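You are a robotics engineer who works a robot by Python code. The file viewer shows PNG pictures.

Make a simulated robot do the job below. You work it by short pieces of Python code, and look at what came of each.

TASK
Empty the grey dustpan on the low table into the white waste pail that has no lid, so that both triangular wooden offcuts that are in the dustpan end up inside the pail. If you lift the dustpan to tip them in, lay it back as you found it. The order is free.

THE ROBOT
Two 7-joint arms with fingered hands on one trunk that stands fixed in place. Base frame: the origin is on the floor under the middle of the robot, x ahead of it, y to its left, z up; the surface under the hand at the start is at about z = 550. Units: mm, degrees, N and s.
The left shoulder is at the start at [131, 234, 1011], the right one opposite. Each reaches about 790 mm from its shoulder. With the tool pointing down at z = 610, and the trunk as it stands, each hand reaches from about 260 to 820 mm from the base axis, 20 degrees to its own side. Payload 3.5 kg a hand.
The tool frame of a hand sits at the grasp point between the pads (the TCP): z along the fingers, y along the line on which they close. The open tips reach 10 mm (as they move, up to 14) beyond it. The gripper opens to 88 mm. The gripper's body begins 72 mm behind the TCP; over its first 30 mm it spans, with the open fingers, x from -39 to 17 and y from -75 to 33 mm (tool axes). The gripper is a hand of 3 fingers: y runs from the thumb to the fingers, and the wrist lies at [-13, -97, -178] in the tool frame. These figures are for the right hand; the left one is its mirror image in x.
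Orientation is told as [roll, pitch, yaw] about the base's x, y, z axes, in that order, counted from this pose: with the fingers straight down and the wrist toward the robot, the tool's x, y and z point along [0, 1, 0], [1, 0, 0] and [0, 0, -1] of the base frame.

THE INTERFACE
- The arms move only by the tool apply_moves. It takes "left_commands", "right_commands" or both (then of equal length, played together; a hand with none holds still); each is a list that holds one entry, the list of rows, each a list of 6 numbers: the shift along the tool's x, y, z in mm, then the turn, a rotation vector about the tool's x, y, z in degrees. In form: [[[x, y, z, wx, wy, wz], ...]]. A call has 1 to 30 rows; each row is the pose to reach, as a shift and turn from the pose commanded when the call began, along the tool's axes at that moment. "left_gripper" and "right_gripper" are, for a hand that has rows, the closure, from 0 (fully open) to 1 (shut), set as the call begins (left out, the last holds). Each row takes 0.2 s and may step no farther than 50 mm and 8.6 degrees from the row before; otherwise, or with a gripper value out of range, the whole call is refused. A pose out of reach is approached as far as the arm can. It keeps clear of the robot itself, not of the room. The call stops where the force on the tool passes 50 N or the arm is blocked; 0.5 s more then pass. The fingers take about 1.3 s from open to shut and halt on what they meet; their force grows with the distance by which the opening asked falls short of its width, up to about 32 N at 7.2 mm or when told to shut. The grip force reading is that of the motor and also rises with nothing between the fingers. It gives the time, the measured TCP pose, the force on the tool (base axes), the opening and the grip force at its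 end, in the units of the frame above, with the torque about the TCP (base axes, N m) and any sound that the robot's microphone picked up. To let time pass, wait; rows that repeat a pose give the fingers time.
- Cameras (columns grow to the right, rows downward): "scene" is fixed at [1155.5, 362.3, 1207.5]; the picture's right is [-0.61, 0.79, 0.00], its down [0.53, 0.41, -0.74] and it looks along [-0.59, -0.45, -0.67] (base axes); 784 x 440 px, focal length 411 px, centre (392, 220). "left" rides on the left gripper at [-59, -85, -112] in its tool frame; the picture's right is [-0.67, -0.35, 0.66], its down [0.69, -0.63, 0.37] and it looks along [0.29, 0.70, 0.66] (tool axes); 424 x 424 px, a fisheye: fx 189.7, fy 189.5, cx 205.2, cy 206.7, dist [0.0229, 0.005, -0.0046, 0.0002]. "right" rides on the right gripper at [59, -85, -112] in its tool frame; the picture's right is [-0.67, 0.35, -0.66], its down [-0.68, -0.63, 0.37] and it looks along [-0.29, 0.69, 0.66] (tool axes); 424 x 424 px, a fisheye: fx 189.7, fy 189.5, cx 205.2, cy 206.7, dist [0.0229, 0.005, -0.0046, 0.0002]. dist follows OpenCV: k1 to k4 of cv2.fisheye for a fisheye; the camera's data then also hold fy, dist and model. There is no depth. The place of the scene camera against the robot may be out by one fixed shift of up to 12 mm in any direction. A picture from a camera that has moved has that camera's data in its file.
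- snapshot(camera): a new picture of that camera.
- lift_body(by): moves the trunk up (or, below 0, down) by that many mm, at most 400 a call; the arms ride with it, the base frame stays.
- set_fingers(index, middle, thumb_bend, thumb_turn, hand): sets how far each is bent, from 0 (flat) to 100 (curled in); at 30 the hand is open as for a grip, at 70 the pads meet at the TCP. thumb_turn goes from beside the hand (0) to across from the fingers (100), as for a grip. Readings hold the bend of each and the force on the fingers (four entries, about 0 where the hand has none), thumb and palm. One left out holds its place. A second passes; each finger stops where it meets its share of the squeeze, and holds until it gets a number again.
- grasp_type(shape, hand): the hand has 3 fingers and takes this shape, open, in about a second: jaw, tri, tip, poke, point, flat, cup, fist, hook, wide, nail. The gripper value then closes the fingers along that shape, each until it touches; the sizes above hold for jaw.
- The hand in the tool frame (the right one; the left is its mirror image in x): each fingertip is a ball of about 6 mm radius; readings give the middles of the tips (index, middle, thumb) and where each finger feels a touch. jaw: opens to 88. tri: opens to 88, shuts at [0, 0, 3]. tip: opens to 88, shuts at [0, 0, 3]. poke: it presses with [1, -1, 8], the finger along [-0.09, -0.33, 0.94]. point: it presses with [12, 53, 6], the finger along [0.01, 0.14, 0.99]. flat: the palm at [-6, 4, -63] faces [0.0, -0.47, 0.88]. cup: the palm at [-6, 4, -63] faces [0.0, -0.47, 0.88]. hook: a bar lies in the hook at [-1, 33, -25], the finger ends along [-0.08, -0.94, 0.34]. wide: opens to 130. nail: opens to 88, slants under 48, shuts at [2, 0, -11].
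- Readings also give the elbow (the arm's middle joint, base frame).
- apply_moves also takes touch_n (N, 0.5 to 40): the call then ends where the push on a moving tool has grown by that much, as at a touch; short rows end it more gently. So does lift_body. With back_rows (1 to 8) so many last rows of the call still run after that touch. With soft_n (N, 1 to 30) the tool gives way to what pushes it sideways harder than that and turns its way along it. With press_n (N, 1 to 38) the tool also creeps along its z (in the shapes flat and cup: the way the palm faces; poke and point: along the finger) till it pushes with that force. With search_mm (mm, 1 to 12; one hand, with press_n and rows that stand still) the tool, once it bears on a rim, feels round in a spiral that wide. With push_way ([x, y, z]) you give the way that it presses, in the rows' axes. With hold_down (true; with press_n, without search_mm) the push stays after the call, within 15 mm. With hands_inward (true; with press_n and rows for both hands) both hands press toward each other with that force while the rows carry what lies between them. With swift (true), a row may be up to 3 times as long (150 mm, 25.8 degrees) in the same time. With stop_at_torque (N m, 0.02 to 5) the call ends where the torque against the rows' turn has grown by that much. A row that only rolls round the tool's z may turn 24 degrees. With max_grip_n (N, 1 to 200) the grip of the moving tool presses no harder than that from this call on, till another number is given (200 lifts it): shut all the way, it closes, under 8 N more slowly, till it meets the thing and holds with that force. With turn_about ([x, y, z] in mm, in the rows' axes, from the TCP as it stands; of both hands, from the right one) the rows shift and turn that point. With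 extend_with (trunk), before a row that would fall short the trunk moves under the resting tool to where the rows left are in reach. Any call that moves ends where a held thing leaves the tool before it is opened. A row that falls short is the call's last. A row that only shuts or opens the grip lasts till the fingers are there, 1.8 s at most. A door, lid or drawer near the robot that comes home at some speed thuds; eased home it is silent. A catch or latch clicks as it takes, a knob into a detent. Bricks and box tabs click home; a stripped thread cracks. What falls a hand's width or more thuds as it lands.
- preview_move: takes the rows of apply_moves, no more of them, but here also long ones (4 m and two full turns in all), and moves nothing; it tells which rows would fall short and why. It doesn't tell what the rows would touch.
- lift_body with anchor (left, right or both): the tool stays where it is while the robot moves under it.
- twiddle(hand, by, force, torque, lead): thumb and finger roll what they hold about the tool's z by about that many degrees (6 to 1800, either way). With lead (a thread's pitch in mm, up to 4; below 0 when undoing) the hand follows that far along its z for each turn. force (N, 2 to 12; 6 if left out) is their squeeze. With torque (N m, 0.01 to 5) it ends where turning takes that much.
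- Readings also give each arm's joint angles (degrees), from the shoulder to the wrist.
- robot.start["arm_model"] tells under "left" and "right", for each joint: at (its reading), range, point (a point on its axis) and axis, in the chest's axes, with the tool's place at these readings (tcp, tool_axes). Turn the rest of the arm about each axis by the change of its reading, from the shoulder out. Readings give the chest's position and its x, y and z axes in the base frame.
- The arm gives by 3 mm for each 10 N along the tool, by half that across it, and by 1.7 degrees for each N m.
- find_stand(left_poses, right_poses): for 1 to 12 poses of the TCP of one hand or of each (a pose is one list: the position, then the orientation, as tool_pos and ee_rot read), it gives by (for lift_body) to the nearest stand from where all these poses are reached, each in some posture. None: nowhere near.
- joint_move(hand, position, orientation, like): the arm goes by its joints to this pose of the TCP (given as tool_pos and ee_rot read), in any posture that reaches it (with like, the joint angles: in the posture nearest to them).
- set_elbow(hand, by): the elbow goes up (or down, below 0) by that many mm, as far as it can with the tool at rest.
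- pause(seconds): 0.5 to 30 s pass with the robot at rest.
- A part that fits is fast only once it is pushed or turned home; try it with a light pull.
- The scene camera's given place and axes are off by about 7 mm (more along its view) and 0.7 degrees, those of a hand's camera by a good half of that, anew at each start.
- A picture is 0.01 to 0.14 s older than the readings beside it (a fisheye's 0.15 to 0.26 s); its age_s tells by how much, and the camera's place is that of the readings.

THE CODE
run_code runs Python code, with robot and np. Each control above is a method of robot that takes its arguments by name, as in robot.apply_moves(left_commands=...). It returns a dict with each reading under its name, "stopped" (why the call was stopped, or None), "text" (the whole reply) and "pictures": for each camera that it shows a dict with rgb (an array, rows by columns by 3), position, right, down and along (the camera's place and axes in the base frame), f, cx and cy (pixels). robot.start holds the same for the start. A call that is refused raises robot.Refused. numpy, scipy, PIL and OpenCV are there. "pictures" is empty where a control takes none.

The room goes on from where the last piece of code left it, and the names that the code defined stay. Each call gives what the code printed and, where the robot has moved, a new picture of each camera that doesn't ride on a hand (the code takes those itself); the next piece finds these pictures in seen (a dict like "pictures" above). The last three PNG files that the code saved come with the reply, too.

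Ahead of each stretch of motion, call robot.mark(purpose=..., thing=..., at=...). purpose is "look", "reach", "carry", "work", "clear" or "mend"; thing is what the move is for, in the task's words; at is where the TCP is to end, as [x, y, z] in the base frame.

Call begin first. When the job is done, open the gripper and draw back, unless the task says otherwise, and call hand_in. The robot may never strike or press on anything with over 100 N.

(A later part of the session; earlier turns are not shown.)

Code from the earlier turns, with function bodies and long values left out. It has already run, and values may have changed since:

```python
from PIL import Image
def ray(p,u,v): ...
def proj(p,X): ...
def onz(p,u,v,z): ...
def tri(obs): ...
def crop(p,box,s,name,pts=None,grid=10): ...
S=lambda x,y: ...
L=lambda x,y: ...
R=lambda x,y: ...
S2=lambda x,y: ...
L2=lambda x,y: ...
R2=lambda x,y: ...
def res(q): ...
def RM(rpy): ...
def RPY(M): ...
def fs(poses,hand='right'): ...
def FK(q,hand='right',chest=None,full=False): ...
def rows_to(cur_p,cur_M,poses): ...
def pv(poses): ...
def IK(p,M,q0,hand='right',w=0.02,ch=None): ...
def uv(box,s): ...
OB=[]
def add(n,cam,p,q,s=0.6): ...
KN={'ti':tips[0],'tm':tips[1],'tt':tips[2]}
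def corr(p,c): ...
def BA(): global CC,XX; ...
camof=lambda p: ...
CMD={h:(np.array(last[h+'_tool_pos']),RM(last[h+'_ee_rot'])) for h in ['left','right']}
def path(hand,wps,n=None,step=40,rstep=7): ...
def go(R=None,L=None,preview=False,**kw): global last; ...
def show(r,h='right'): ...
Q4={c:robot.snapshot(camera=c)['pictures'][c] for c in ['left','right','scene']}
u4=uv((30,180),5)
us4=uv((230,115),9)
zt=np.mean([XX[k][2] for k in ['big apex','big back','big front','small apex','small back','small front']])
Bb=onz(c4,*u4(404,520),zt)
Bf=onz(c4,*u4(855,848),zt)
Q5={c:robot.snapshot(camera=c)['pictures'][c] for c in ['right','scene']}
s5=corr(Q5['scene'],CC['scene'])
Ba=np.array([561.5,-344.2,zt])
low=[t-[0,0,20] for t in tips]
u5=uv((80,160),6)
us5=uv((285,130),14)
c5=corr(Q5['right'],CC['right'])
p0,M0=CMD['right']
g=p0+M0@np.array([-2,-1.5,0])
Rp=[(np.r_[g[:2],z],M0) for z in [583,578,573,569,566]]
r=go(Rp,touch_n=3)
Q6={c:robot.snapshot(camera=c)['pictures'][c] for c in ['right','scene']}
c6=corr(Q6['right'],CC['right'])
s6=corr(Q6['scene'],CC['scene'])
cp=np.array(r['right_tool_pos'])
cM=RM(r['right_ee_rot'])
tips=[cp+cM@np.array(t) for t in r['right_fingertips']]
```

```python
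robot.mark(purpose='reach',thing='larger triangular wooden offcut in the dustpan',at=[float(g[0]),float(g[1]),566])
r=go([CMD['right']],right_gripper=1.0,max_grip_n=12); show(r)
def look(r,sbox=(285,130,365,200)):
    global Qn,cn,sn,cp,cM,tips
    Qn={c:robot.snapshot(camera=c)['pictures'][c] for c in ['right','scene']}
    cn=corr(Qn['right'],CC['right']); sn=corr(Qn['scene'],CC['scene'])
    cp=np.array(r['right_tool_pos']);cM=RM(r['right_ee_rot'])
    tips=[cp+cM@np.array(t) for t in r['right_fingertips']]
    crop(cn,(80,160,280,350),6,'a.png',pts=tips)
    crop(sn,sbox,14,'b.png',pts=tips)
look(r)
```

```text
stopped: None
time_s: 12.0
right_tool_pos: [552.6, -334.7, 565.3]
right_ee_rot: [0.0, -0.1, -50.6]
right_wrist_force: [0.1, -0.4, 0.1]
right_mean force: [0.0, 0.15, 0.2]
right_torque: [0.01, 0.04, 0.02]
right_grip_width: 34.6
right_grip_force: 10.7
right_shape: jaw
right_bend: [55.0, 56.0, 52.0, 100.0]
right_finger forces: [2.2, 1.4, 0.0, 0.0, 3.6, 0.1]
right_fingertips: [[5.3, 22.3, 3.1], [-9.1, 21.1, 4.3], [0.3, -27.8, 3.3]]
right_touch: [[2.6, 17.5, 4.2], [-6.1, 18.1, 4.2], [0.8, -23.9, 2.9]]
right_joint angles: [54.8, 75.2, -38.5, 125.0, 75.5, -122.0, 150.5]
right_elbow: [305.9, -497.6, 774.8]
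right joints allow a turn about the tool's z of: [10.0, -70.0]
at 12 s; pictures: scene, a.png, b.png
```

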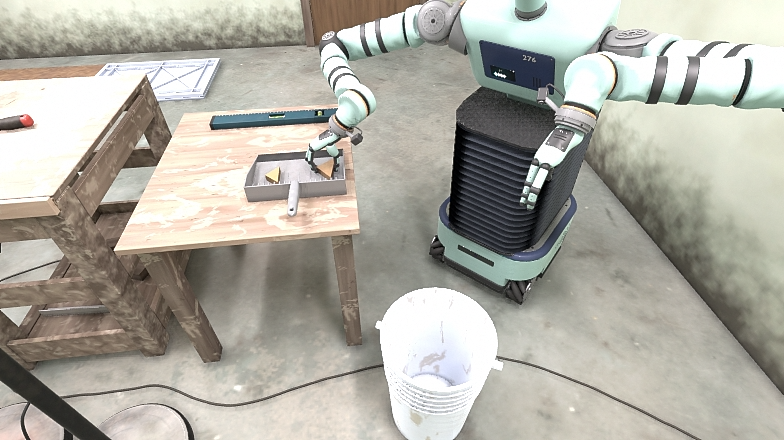

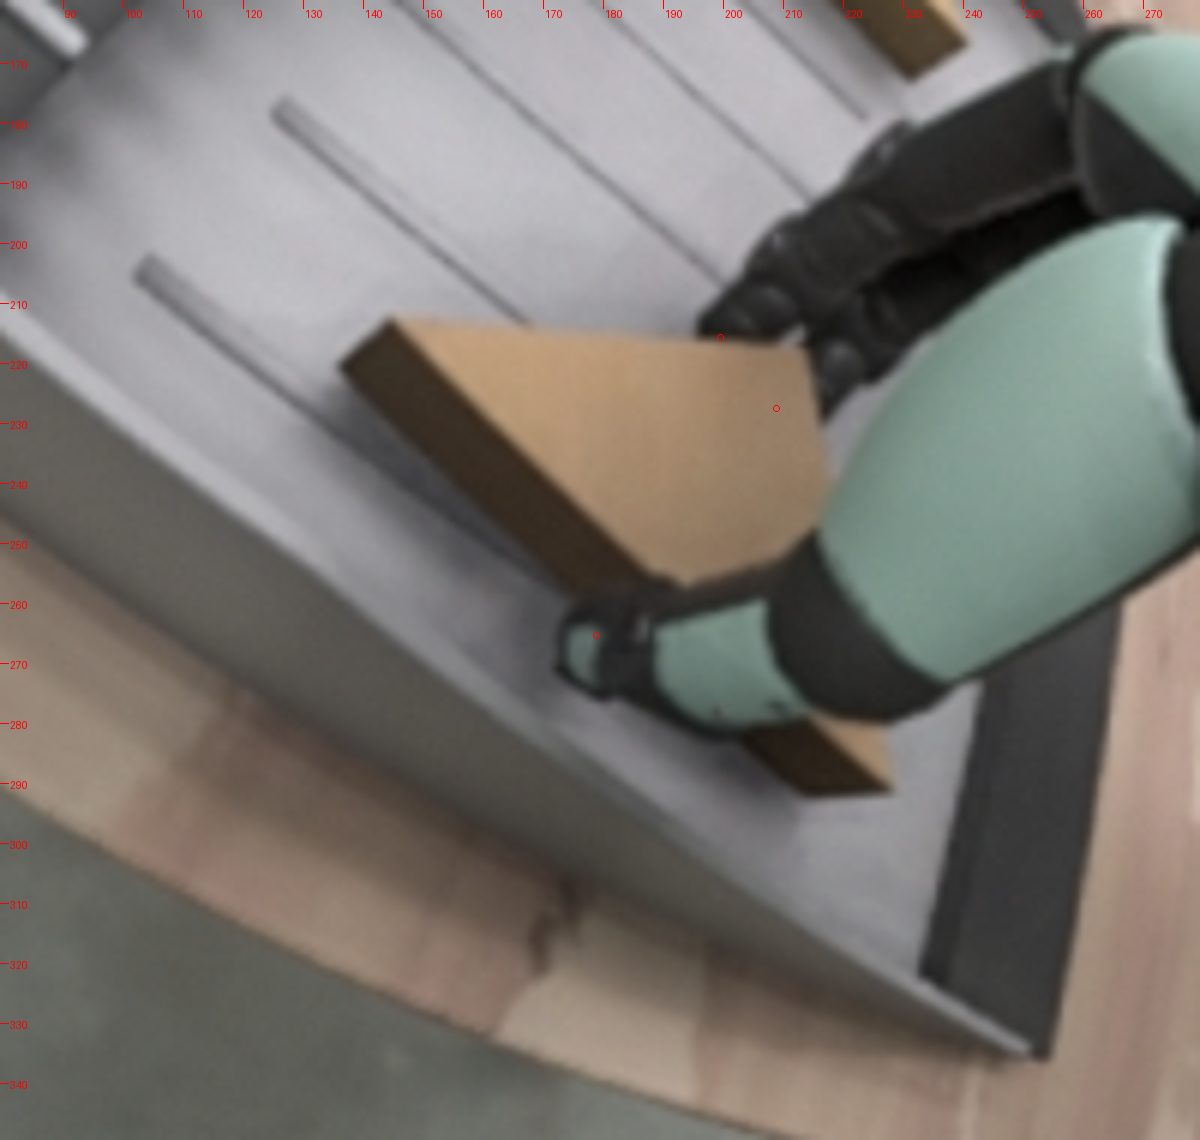

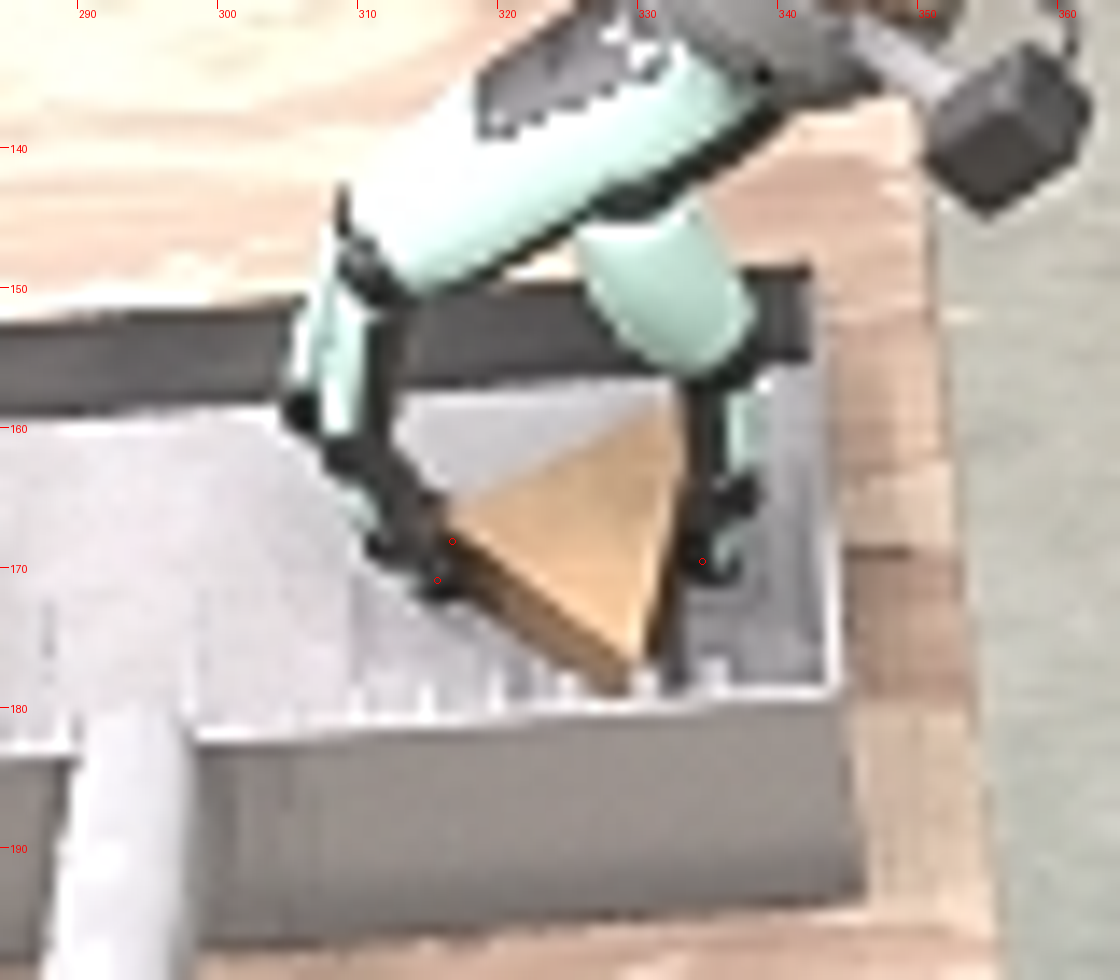

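```python
robot.mark(purpose='carry',thing='larger triangular wooden offcut',at=[680,118,415])
Rp=path('right',[[556,-335,600,0,0,-50.9],[565,-330,645,0,0,-46]],n=5)
r=go(Rp,max_grip_n=18); show(r); look(r,(275,110,365,200))
Rc=path('right',[[600,-220,665,0,-5,-22],[645,-80,645,0,-10,3],[672,60,555,0,-15,20],[682,118,460,0,-15,25],[684,122,410,0,-15,25]],step=38)
print(len(Rc),go(Rc,preview=True))
for p,M in Rc: print(p,RPY(M))
```

```text
stopped: None
time_s: 13.5
right_tool_pos: [564.5, -330.1, 645.5]
right_ee_rot: [0.0, -0.1, -46.0]
right_wrist_force: [-0.5, 0.5, -0.5]
right_torque: [0.02, 0.01, 0.0]
right_grip_width: 33.9
right_grip_force: 12.5
right_shape: jaw
right_bend: [57.0, 56.0, 55.0, 100.0]
right_finger forces: [7.3, 4.6, 0.1, 0.1, 10.7, 0.0]
right_fingertips: [[5.1, 20.8, 3.5], [-10.0, 21.2, 2.5], [0.1, -26.0, 2.3]]
right_touch: [[2.9, 18.0, 3.2], [-7.6, 18.9, 2.4], [0.3, -21.7, 1.3]]
right_joint angles: [62.7, 81.4, -33.5, 128.4, 90.0, -126.5, 147.1]
right_elbow: [318.0, -504.0, 824.9]
right joints allow a turn about the tool's z of: [10.0, -180.0]
19 every row is in reach
right fingertips at the last pose, as now bent (base frame): [[701.0, 136.0, 413.0], [707.0, 122.0, 413.0], [662.0, 112.0, 401.0]]
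[ 568.5 -319.   648.9] [  0.   -0.6 -43.4]
[ 575.7 -296.4  655.4] [ -0.   -1.7 -38.2]
[ 584.9 -267.2  661.4] [  0.   -3.  -31.7]
[ 594.6 -237.   664.5] [  0.   -4.3 -25.4]
[ 604.7 -205.7  664.7] [ -0.   -5.6 -19.2]
[ 616.2 -172.2  661.9] [  0.   -6.8 -12.7]
[ 628.  -137.7  656.9] [ 0.  -8.  -6.4]
[ 638.7 -103.7  650.4] [ 0.  -9.2 -0.6]
[647.  -71.6 642.7] [  0.  -10.3   4.2]
[653.8 -39.6 629.9] [ -0.  -11.6   8.5]
[659.9  -8.  611.8] [ -0.  -13.   12.5]
[665.3  21.9 590.1] [ -0.  -14.2  16. ]
[670.   48.6 566.5] [ -0.  -14.9  18.9]
[674.   71.9 542. ] [ -0.  -15.   21.1]
[677.6  94.7 513. ] [ -0.  -15.   23.2]
[680.6 112.3 480.9] [  0.  -15.   24.7]
[682.6 119.6 447.7] [ -0. -15.  25.]
[683.6 121.7 422.8] [ -0. -15.  25.]
[684. 122. 410.] [ -0. -15.  25.]
at 14 s; pictures: scene, a.png, b.png
```

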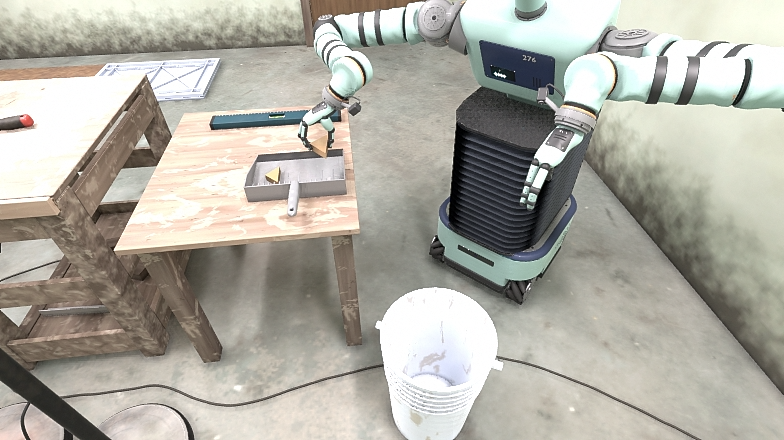

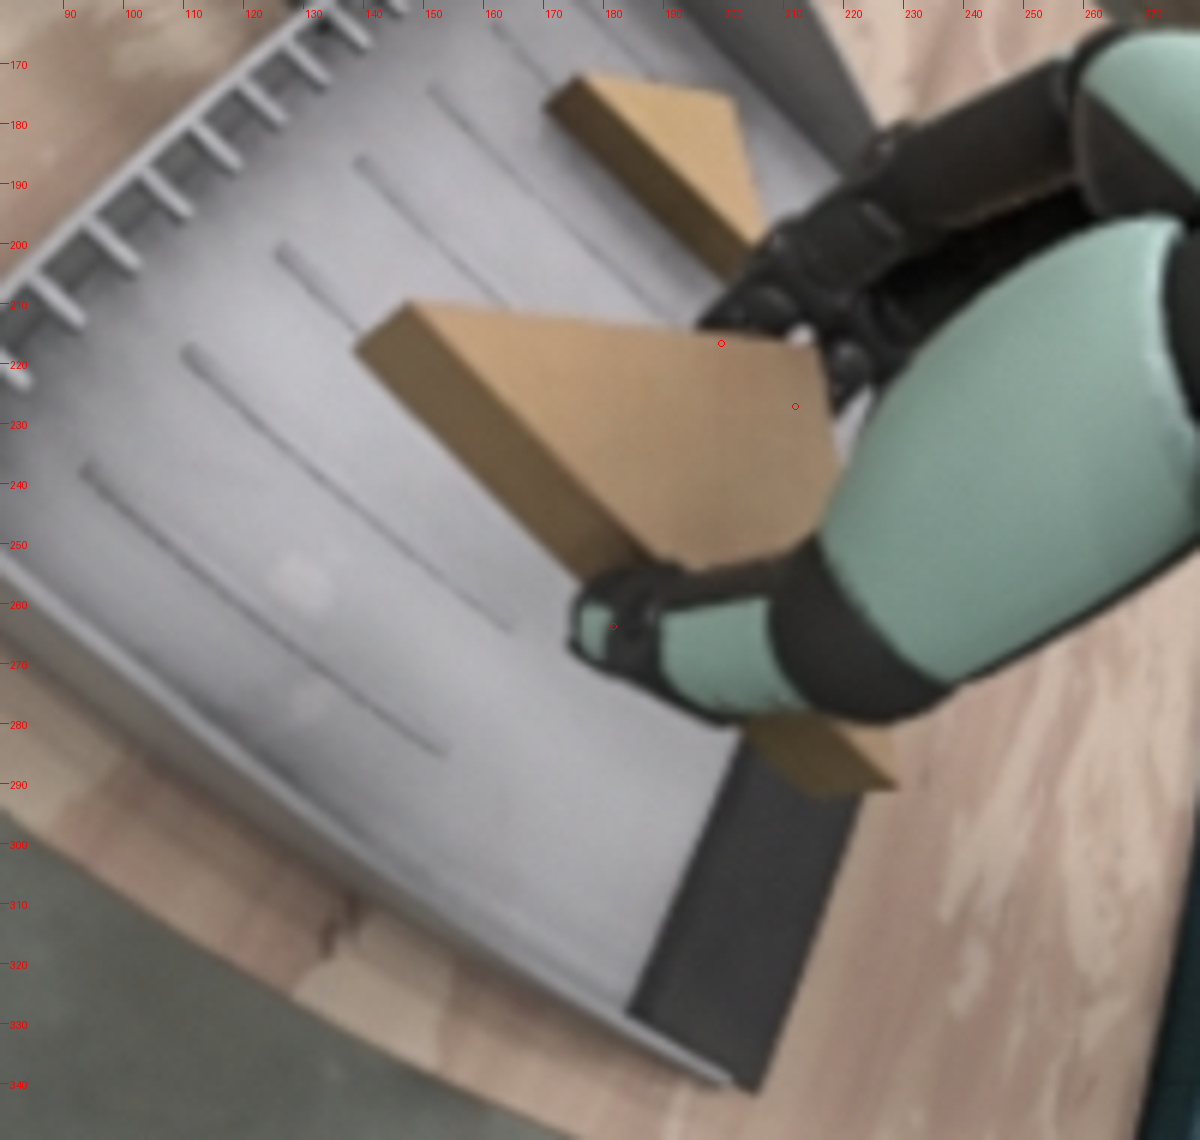

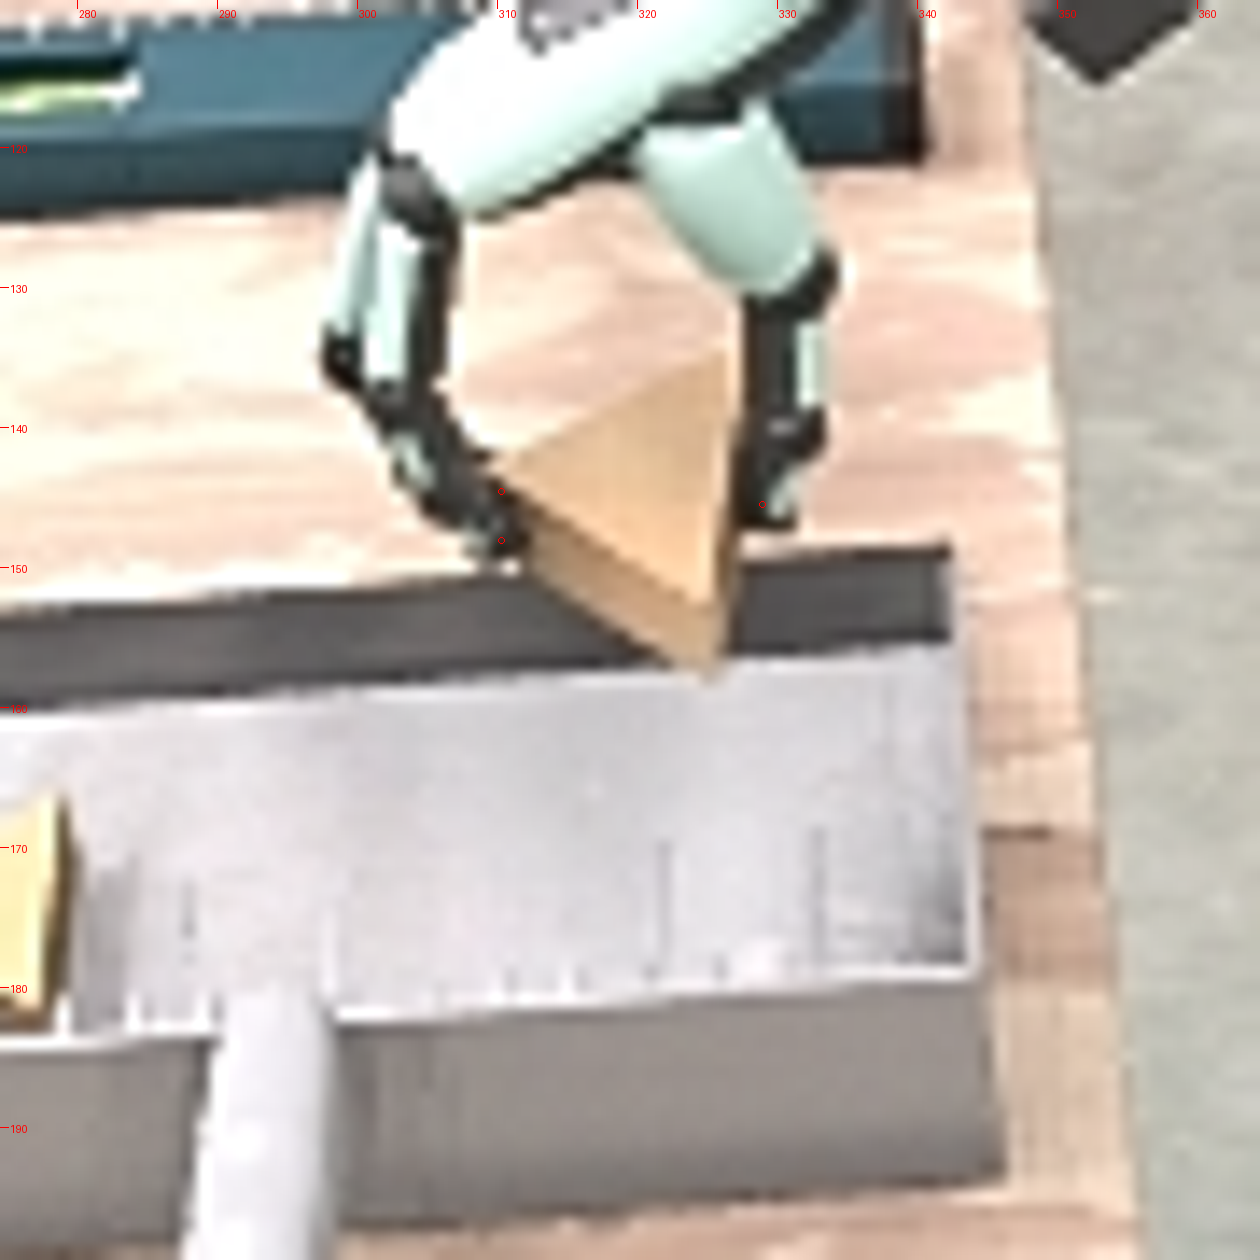

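```python
for zf in [385,400,410]:
    Rc=path('right',[[600,-220,665,0,-5,-22],[645,-80,645,0,-10,3],[672,60,555,0,-15,20],[680,114,460,0,-15,25],[682,120,zf,0,-15,25]],step=38)
    t=go(Rc,preview=True); print(zf,len(Rc),t)
    if t.startswith('every row'): break
assert t.startswith('every row')
robot.mark(purpose='carry',thing='larger triangular wooden offcut, into the white waste pail',at=[682,120,zf])
r=go(Rc); show(r)
for c,n in [('right','a.png'),('left','b.png')]:
    Image.fromarray(robot.snapshot(camera=c)['pictures'][c]['rgb']).resize((848,848),Image.LANCZOS).save(n)
```

```text
385 19 every row is in reach
right fingertips at the last pose, as now bent (base frame): [[699.0, 134.0, 388.0], [705.0, 120.0, 388.0], [660.0, 110.0, 376.0]]
stopped: None
time_s: 17.9
right_tool_pos: [682.5, 120.9, 384.4]
right_ee_rot: [0.0, -14.8, 25.1]
right_wrist_force: [-0.7, -0.5, 0.2]
right_torque: [0.05, -0.01, -0.03]
right_grip_width: 32.0
right_grip_force: 17.8
right_shape: jaw
right_bend: [58.0, 56.0, 58.0, 100.0]
right_finger forces: [11.1, 8.8, 0.0, 0.1, 14.5, 0.0]
right_fingertips: [[4.5, 19.9, 2.3], [-10.0, 21.2, 2.5], [-1.3, -25.0, 2.3]]
right_touch: [[3.3, 17.3, 2.9], [-8.0, 18.2, 2.6], [-0.7, -20.6, 1.7]]
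right_joint angles: [83.1, 2.2, -71.8, 35.5, 6.1, -32.8, 83.1]
right_elbow: [399.5, -141.9, 676.6]
right joints allow a turn about the tool's z of: [20.0, -20.0]
at 18 s; pictures: scene, a.png, b.png
```

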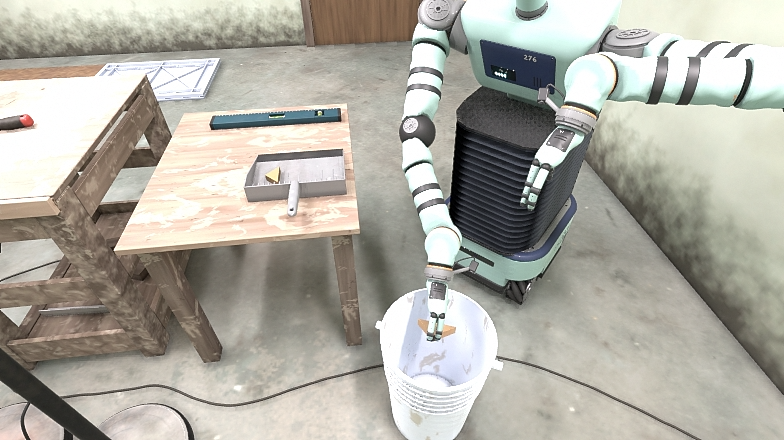

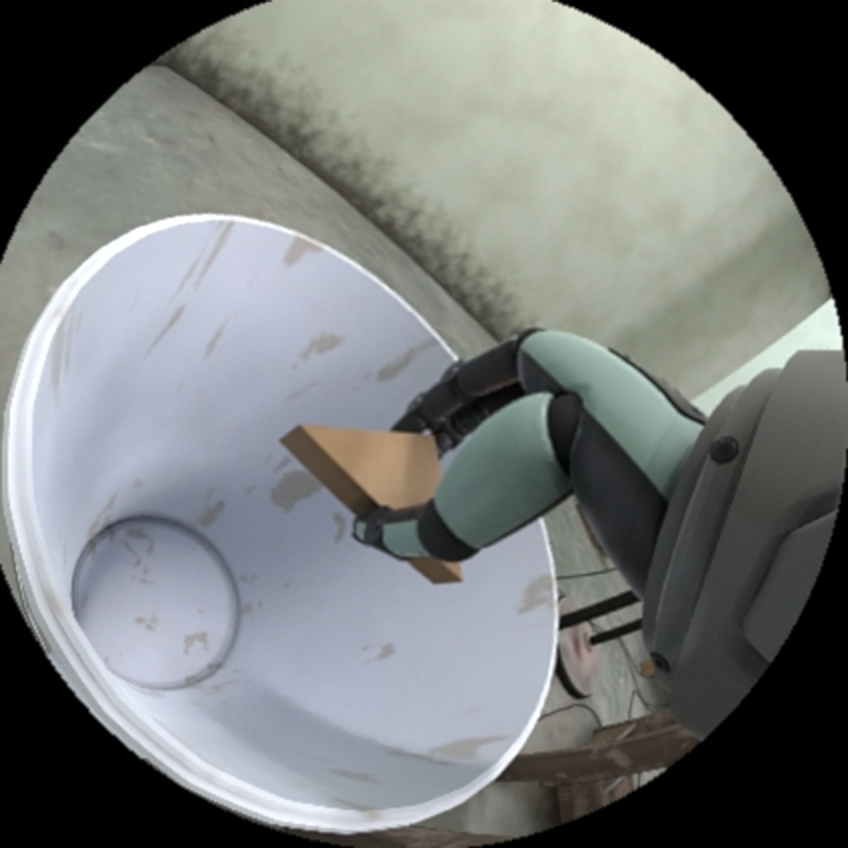

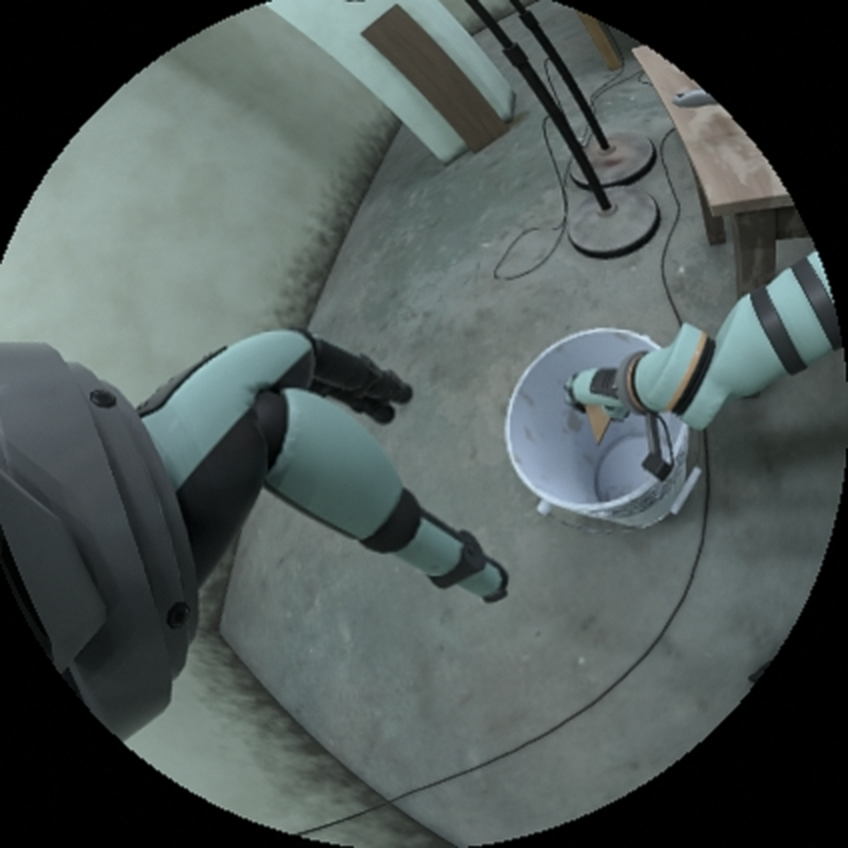

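```python
robot.mark(purpose='clear',thing='larger triangular wooden offcut, into the white waste pail',at=[682,120,385])
r=go([CMD['right']],right_gripper=0.36); show(r)
import time; time.sleep(0.5)
for c,n in [('right','a.png')]:
    Image.fromarray(robot.snapshot(camera=c)['pictures'][c]['rgb']).resize((848,848),Image.LANCZOS).save(n)
sn=corr(robot.snapshot(camera='scene')['pictures']['scene'],CC['scene'])
crop(sn,(230,135,370,225),9,'b.png',pts=[XX[k] for k in XX if k.startswith(('small','back','lip','hole'))])
```

```text
stopped: None
time_s: 19.9
right_tool_pos: [683.2, 118.8, 383.7]
right_ee_rot: [0.0, -14.7, 24.9]
right_wrist_force: [0.1, 0.3, 0.4]
right_mean force: [-0.09, 0.01, -0.11]
right_torque: [-0.03, -0.02, 0.02]
right_grip_width: 56.3
right_grip_force: 0.0
right_shape: jaw
right_bend: [45.0, 45.0, 44.0, 99.0]
right_finger forces: [0.1, 0.1, 0.0, 0.0, 0.0, 0.0]
right_fingertips: [[5.2, 33.6, 3.4], [-8.5, 34.1, 3.5], [-0.1, -35.2, 2.6]]
right_joint angles: [82.9, 2.5, -71.7, 36.0, 6.1, -33.0, 83.1]
right_elbow: [398.5, -144.5, 677.2]
right joints allow a turn about the tool's z of: [20.0, -30.0]
heard: thud
at 20 s; pictures: scene, a.png, b.png
```

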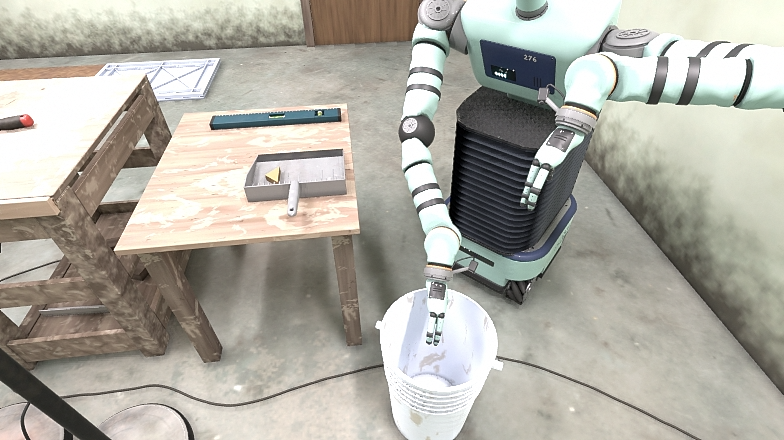

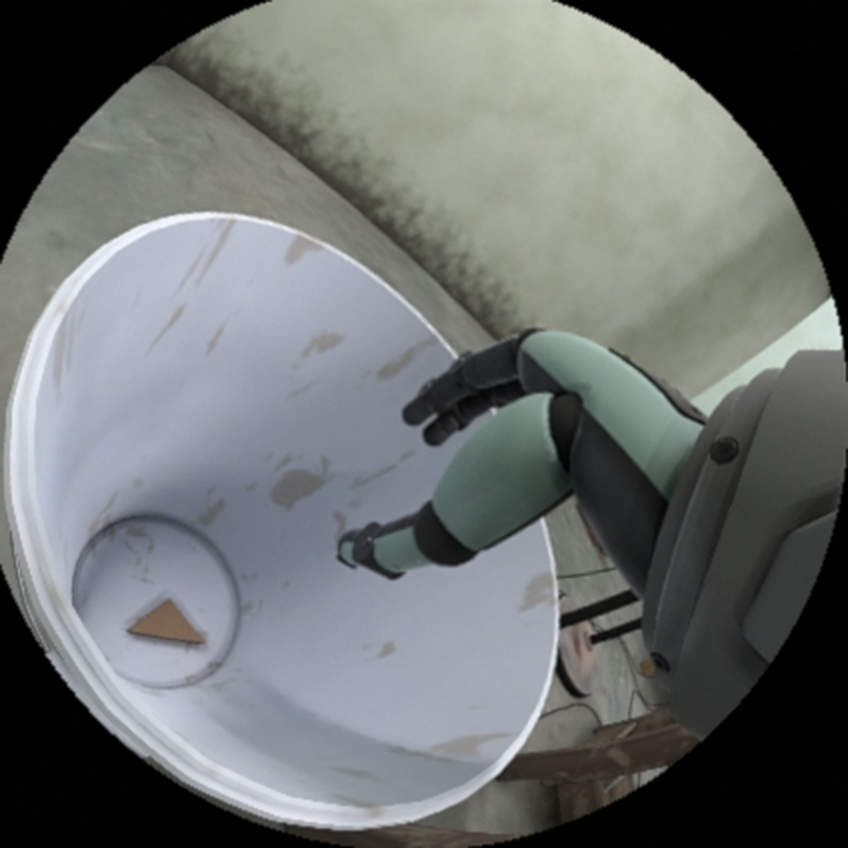

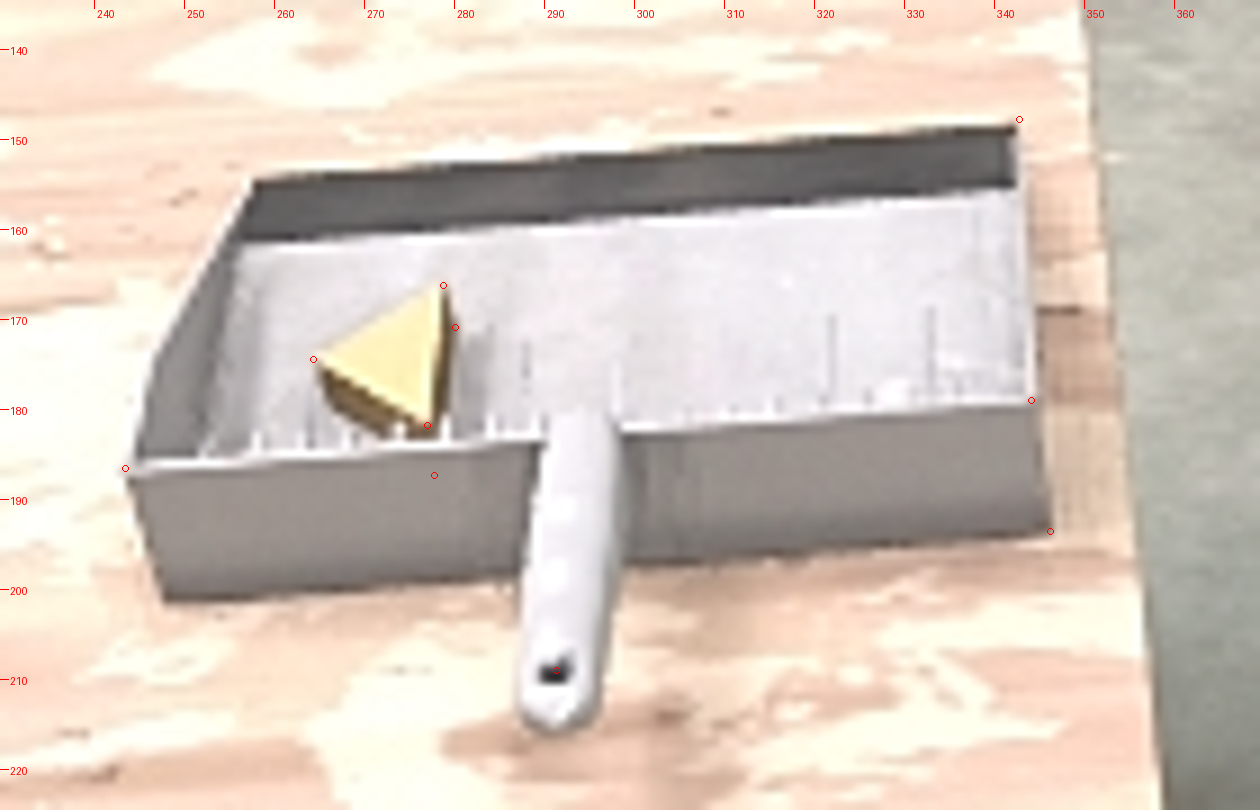

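```python
Rb=path('right',[[680,114,460,0,-15,25],[672,60,555,0,-15,20],[650,-80,648,0,-10,3],[645,-240,672,0,-5,-22],[654,-380,660,0,0,-42],[658.4,-416.2,612,0,0,-45.6]],step=42)
t=go(Rb,preview=True); print(len(Rb),t)
for p,M in Rb[-10:]: print(p,RPY(M))
assert t.startswith('every row')
robot.mark(purpose='reach',thing='smaller triangular wooden offcut in the dustpan',at=[658.4,-416.2,566])
r=go(Rb); show(r)
look(r,(235,130,325,200))
crop(cn,(100,150,300,340),6,'a.png',pts=tips+[XX[k] for k in XX if k.startswith('small')])
```

```text
20 every row is in reach
right fingertips at the last pose, as now bent (base frame): [[686.0, -437.0, 609.0], [676.0, -447.0, 609.0], [634.0, -391.0, 609.0]]
[ 647.8 -123.9  658.3] [-0.  -8.6 -3.5]
[ 646.3 -163.1  665.5] [ 0.  -7.4 -9.8]
[ 645.3 -203.1  670.4] [  0.   -6.2 -16.3]
[ 645.  -242.6  672. ] [ -0.   -4.9 -22.4]
[ 646.3 -284.   671. ] [ -0.   -3.3 -28.6]
[ 649.2 -326.   668. ] [  0.   -1.4 -34.9]
[ 652.5 -363.8  663.2] [  0.   -0.2 -40.1]
[ 655.3 -393.   651.3] [  0.    0.  -43.4]
[ 657.4 -409.2  626.2] [  0.   0. -45.]
[ 658.4 -416.2  612. ] [  0.    0.  -45.6]
stopped: None
time_s: 25.0
right_tool_pos: [659.7, -416.9, 610.6]
right_ee_rot: [0.0, 0.0, -45.5]
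right_wrist_force: [-0.2, 0.6, 0.2]
right_torque: [0.01, -0.01, 0.0]
right_grip_width: 56.6
right_grip_force: 0.0
right_shape: jaw
right_bend: [45.0, 44.0, 44.0, 99.0]
right_finger forces: [0.0, 0.0, 0.0, 0.0, 0.0, 0.0]
right_fingertips: [[5.2, 33.6, 3.4], [-8.5, 34.1, 3.5], [-0.1, -35.2, 2.6]]
right_joint angles: [59.4, 74.3, -27.2, 100.2, 71.3, -103.4, 112.3]
right_elbow: [323.1, -491.0, 788.0]
right joints allow a turn about the tool's z of: [40.0, -160.0]
at 25 s; pictures: scene, b.png, a.png
```

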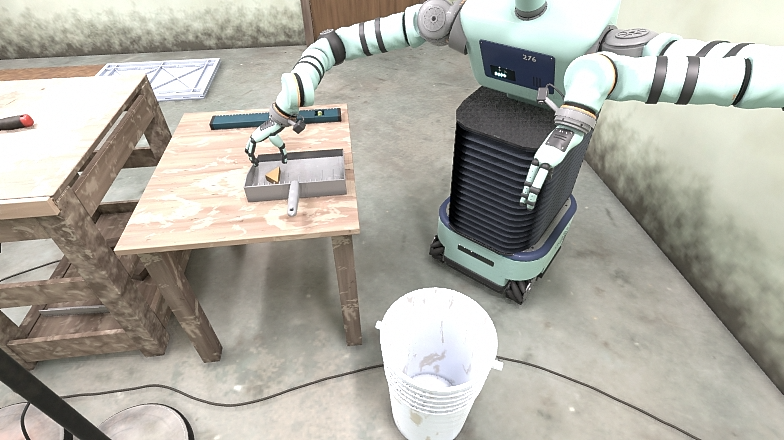

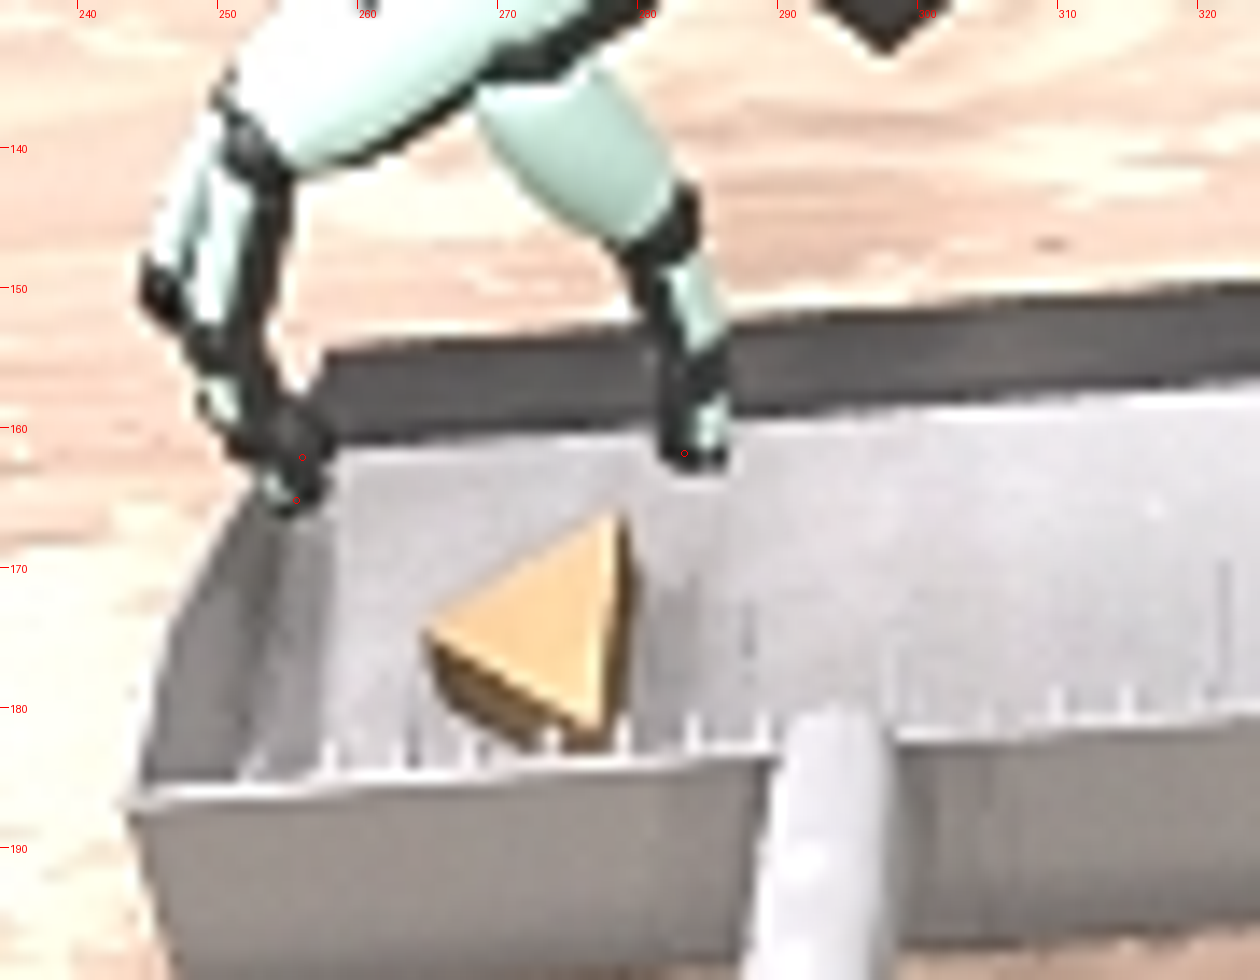

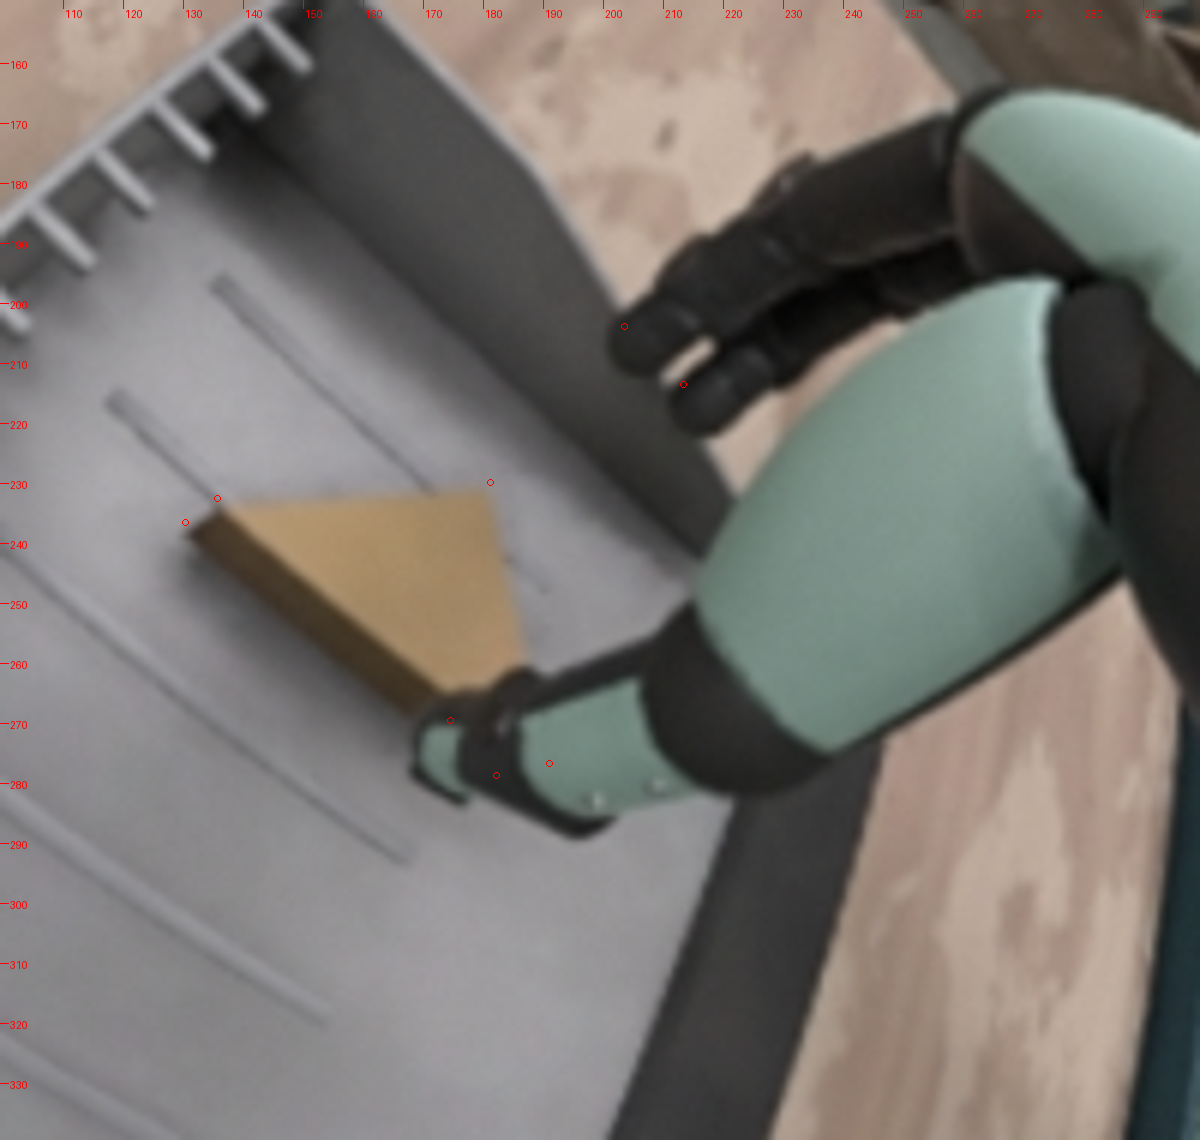

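```python
u7=uv((100,150),6)
for k,q,z in [('apex',(490,488),571.8),('back',(221,507),571.8),('hyp',(440,690),571.8),('wall top kink',(530,175),597),('wall bot',(640,510),554)]:
    print(k,cM.T@(onz(cn,*u7(*q),z)-cp))
for q,t in zip([(641,343),(702,404),(456,740)],tips): print(cM.T@(onz(cn,*u7(*q),t[2])-cp))
for k in ['small apex','small back','small front']: print(k,cM.T@(XX[k]-cp))
```

```text
apex [-2.8 19.3 38.8]
back [ 31.3 -16.1  38.8]
hyp [-12.9 -15.8  38.8]
wall top kink [29.3 53.4 13.6]
wall bot [-40.8  53.6  56.6]
[ 1.4 33.7  3.4]
[-13.1  34.1   3.5]
[ -1.9 -36.8   2.6]
small apex [-2.5 20.2 38.8]
small back [ 32.4 -14.9  39.9]
small front [-36.6 -13.9  39.3]
at 25 s; pictures: none, as the robot has not moved
```

```python
p0,M0=CMD['right']
g=p0+M0@np.array([1,-2.5,0]); print(g)
robot.mark(purpose='reach',thing='smaller triangular wooden offcut in the dustpan',at=[float(g[0]),float(g[1]),566.5])
Rp=[(np.r_[g[:2],z],M0) for z in [602,590,580,572,566.5]]
r=go(Rp,touch_n=3); show(r)
look(r,(235,130,325,200))
```

```text
[ 657.4 -413.7  612. ]
stopped: None
time_s: 27.1
right_tool_pos: [657.2, -414.6, 567.3]
right_ee_rot: [0.0, 0.0, -45.5]
right_wrist_force: [0.7, 0.8, 0.5]
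right_torque: [0.01, -0.03, 0.04]
right_grip_width: 56.6
right_grip_force: 0.1
right_shape: jaw
right_bend: [45.0, 44.0, 44.0, 99.0]
right_finger forces: [0.1, 0.0, 0.1, 0.0, 0.1, 0.0]
right_fingertips: [[5.2, 33.6, 3.4], [-8.5, 34.1, 3.5], [-0.1, -35.2, 2.6]]
right_joint angles: [56.7, 70.6, -29.4, 97.5, 64.2, -98.1, 111.5]
right_elbow: [319.3, -487.7, 764.2]
right joints allow a turn about the tool's z of: [50.0, -150.0]
at 27 s; pictures: scene, a.png, b.png
```

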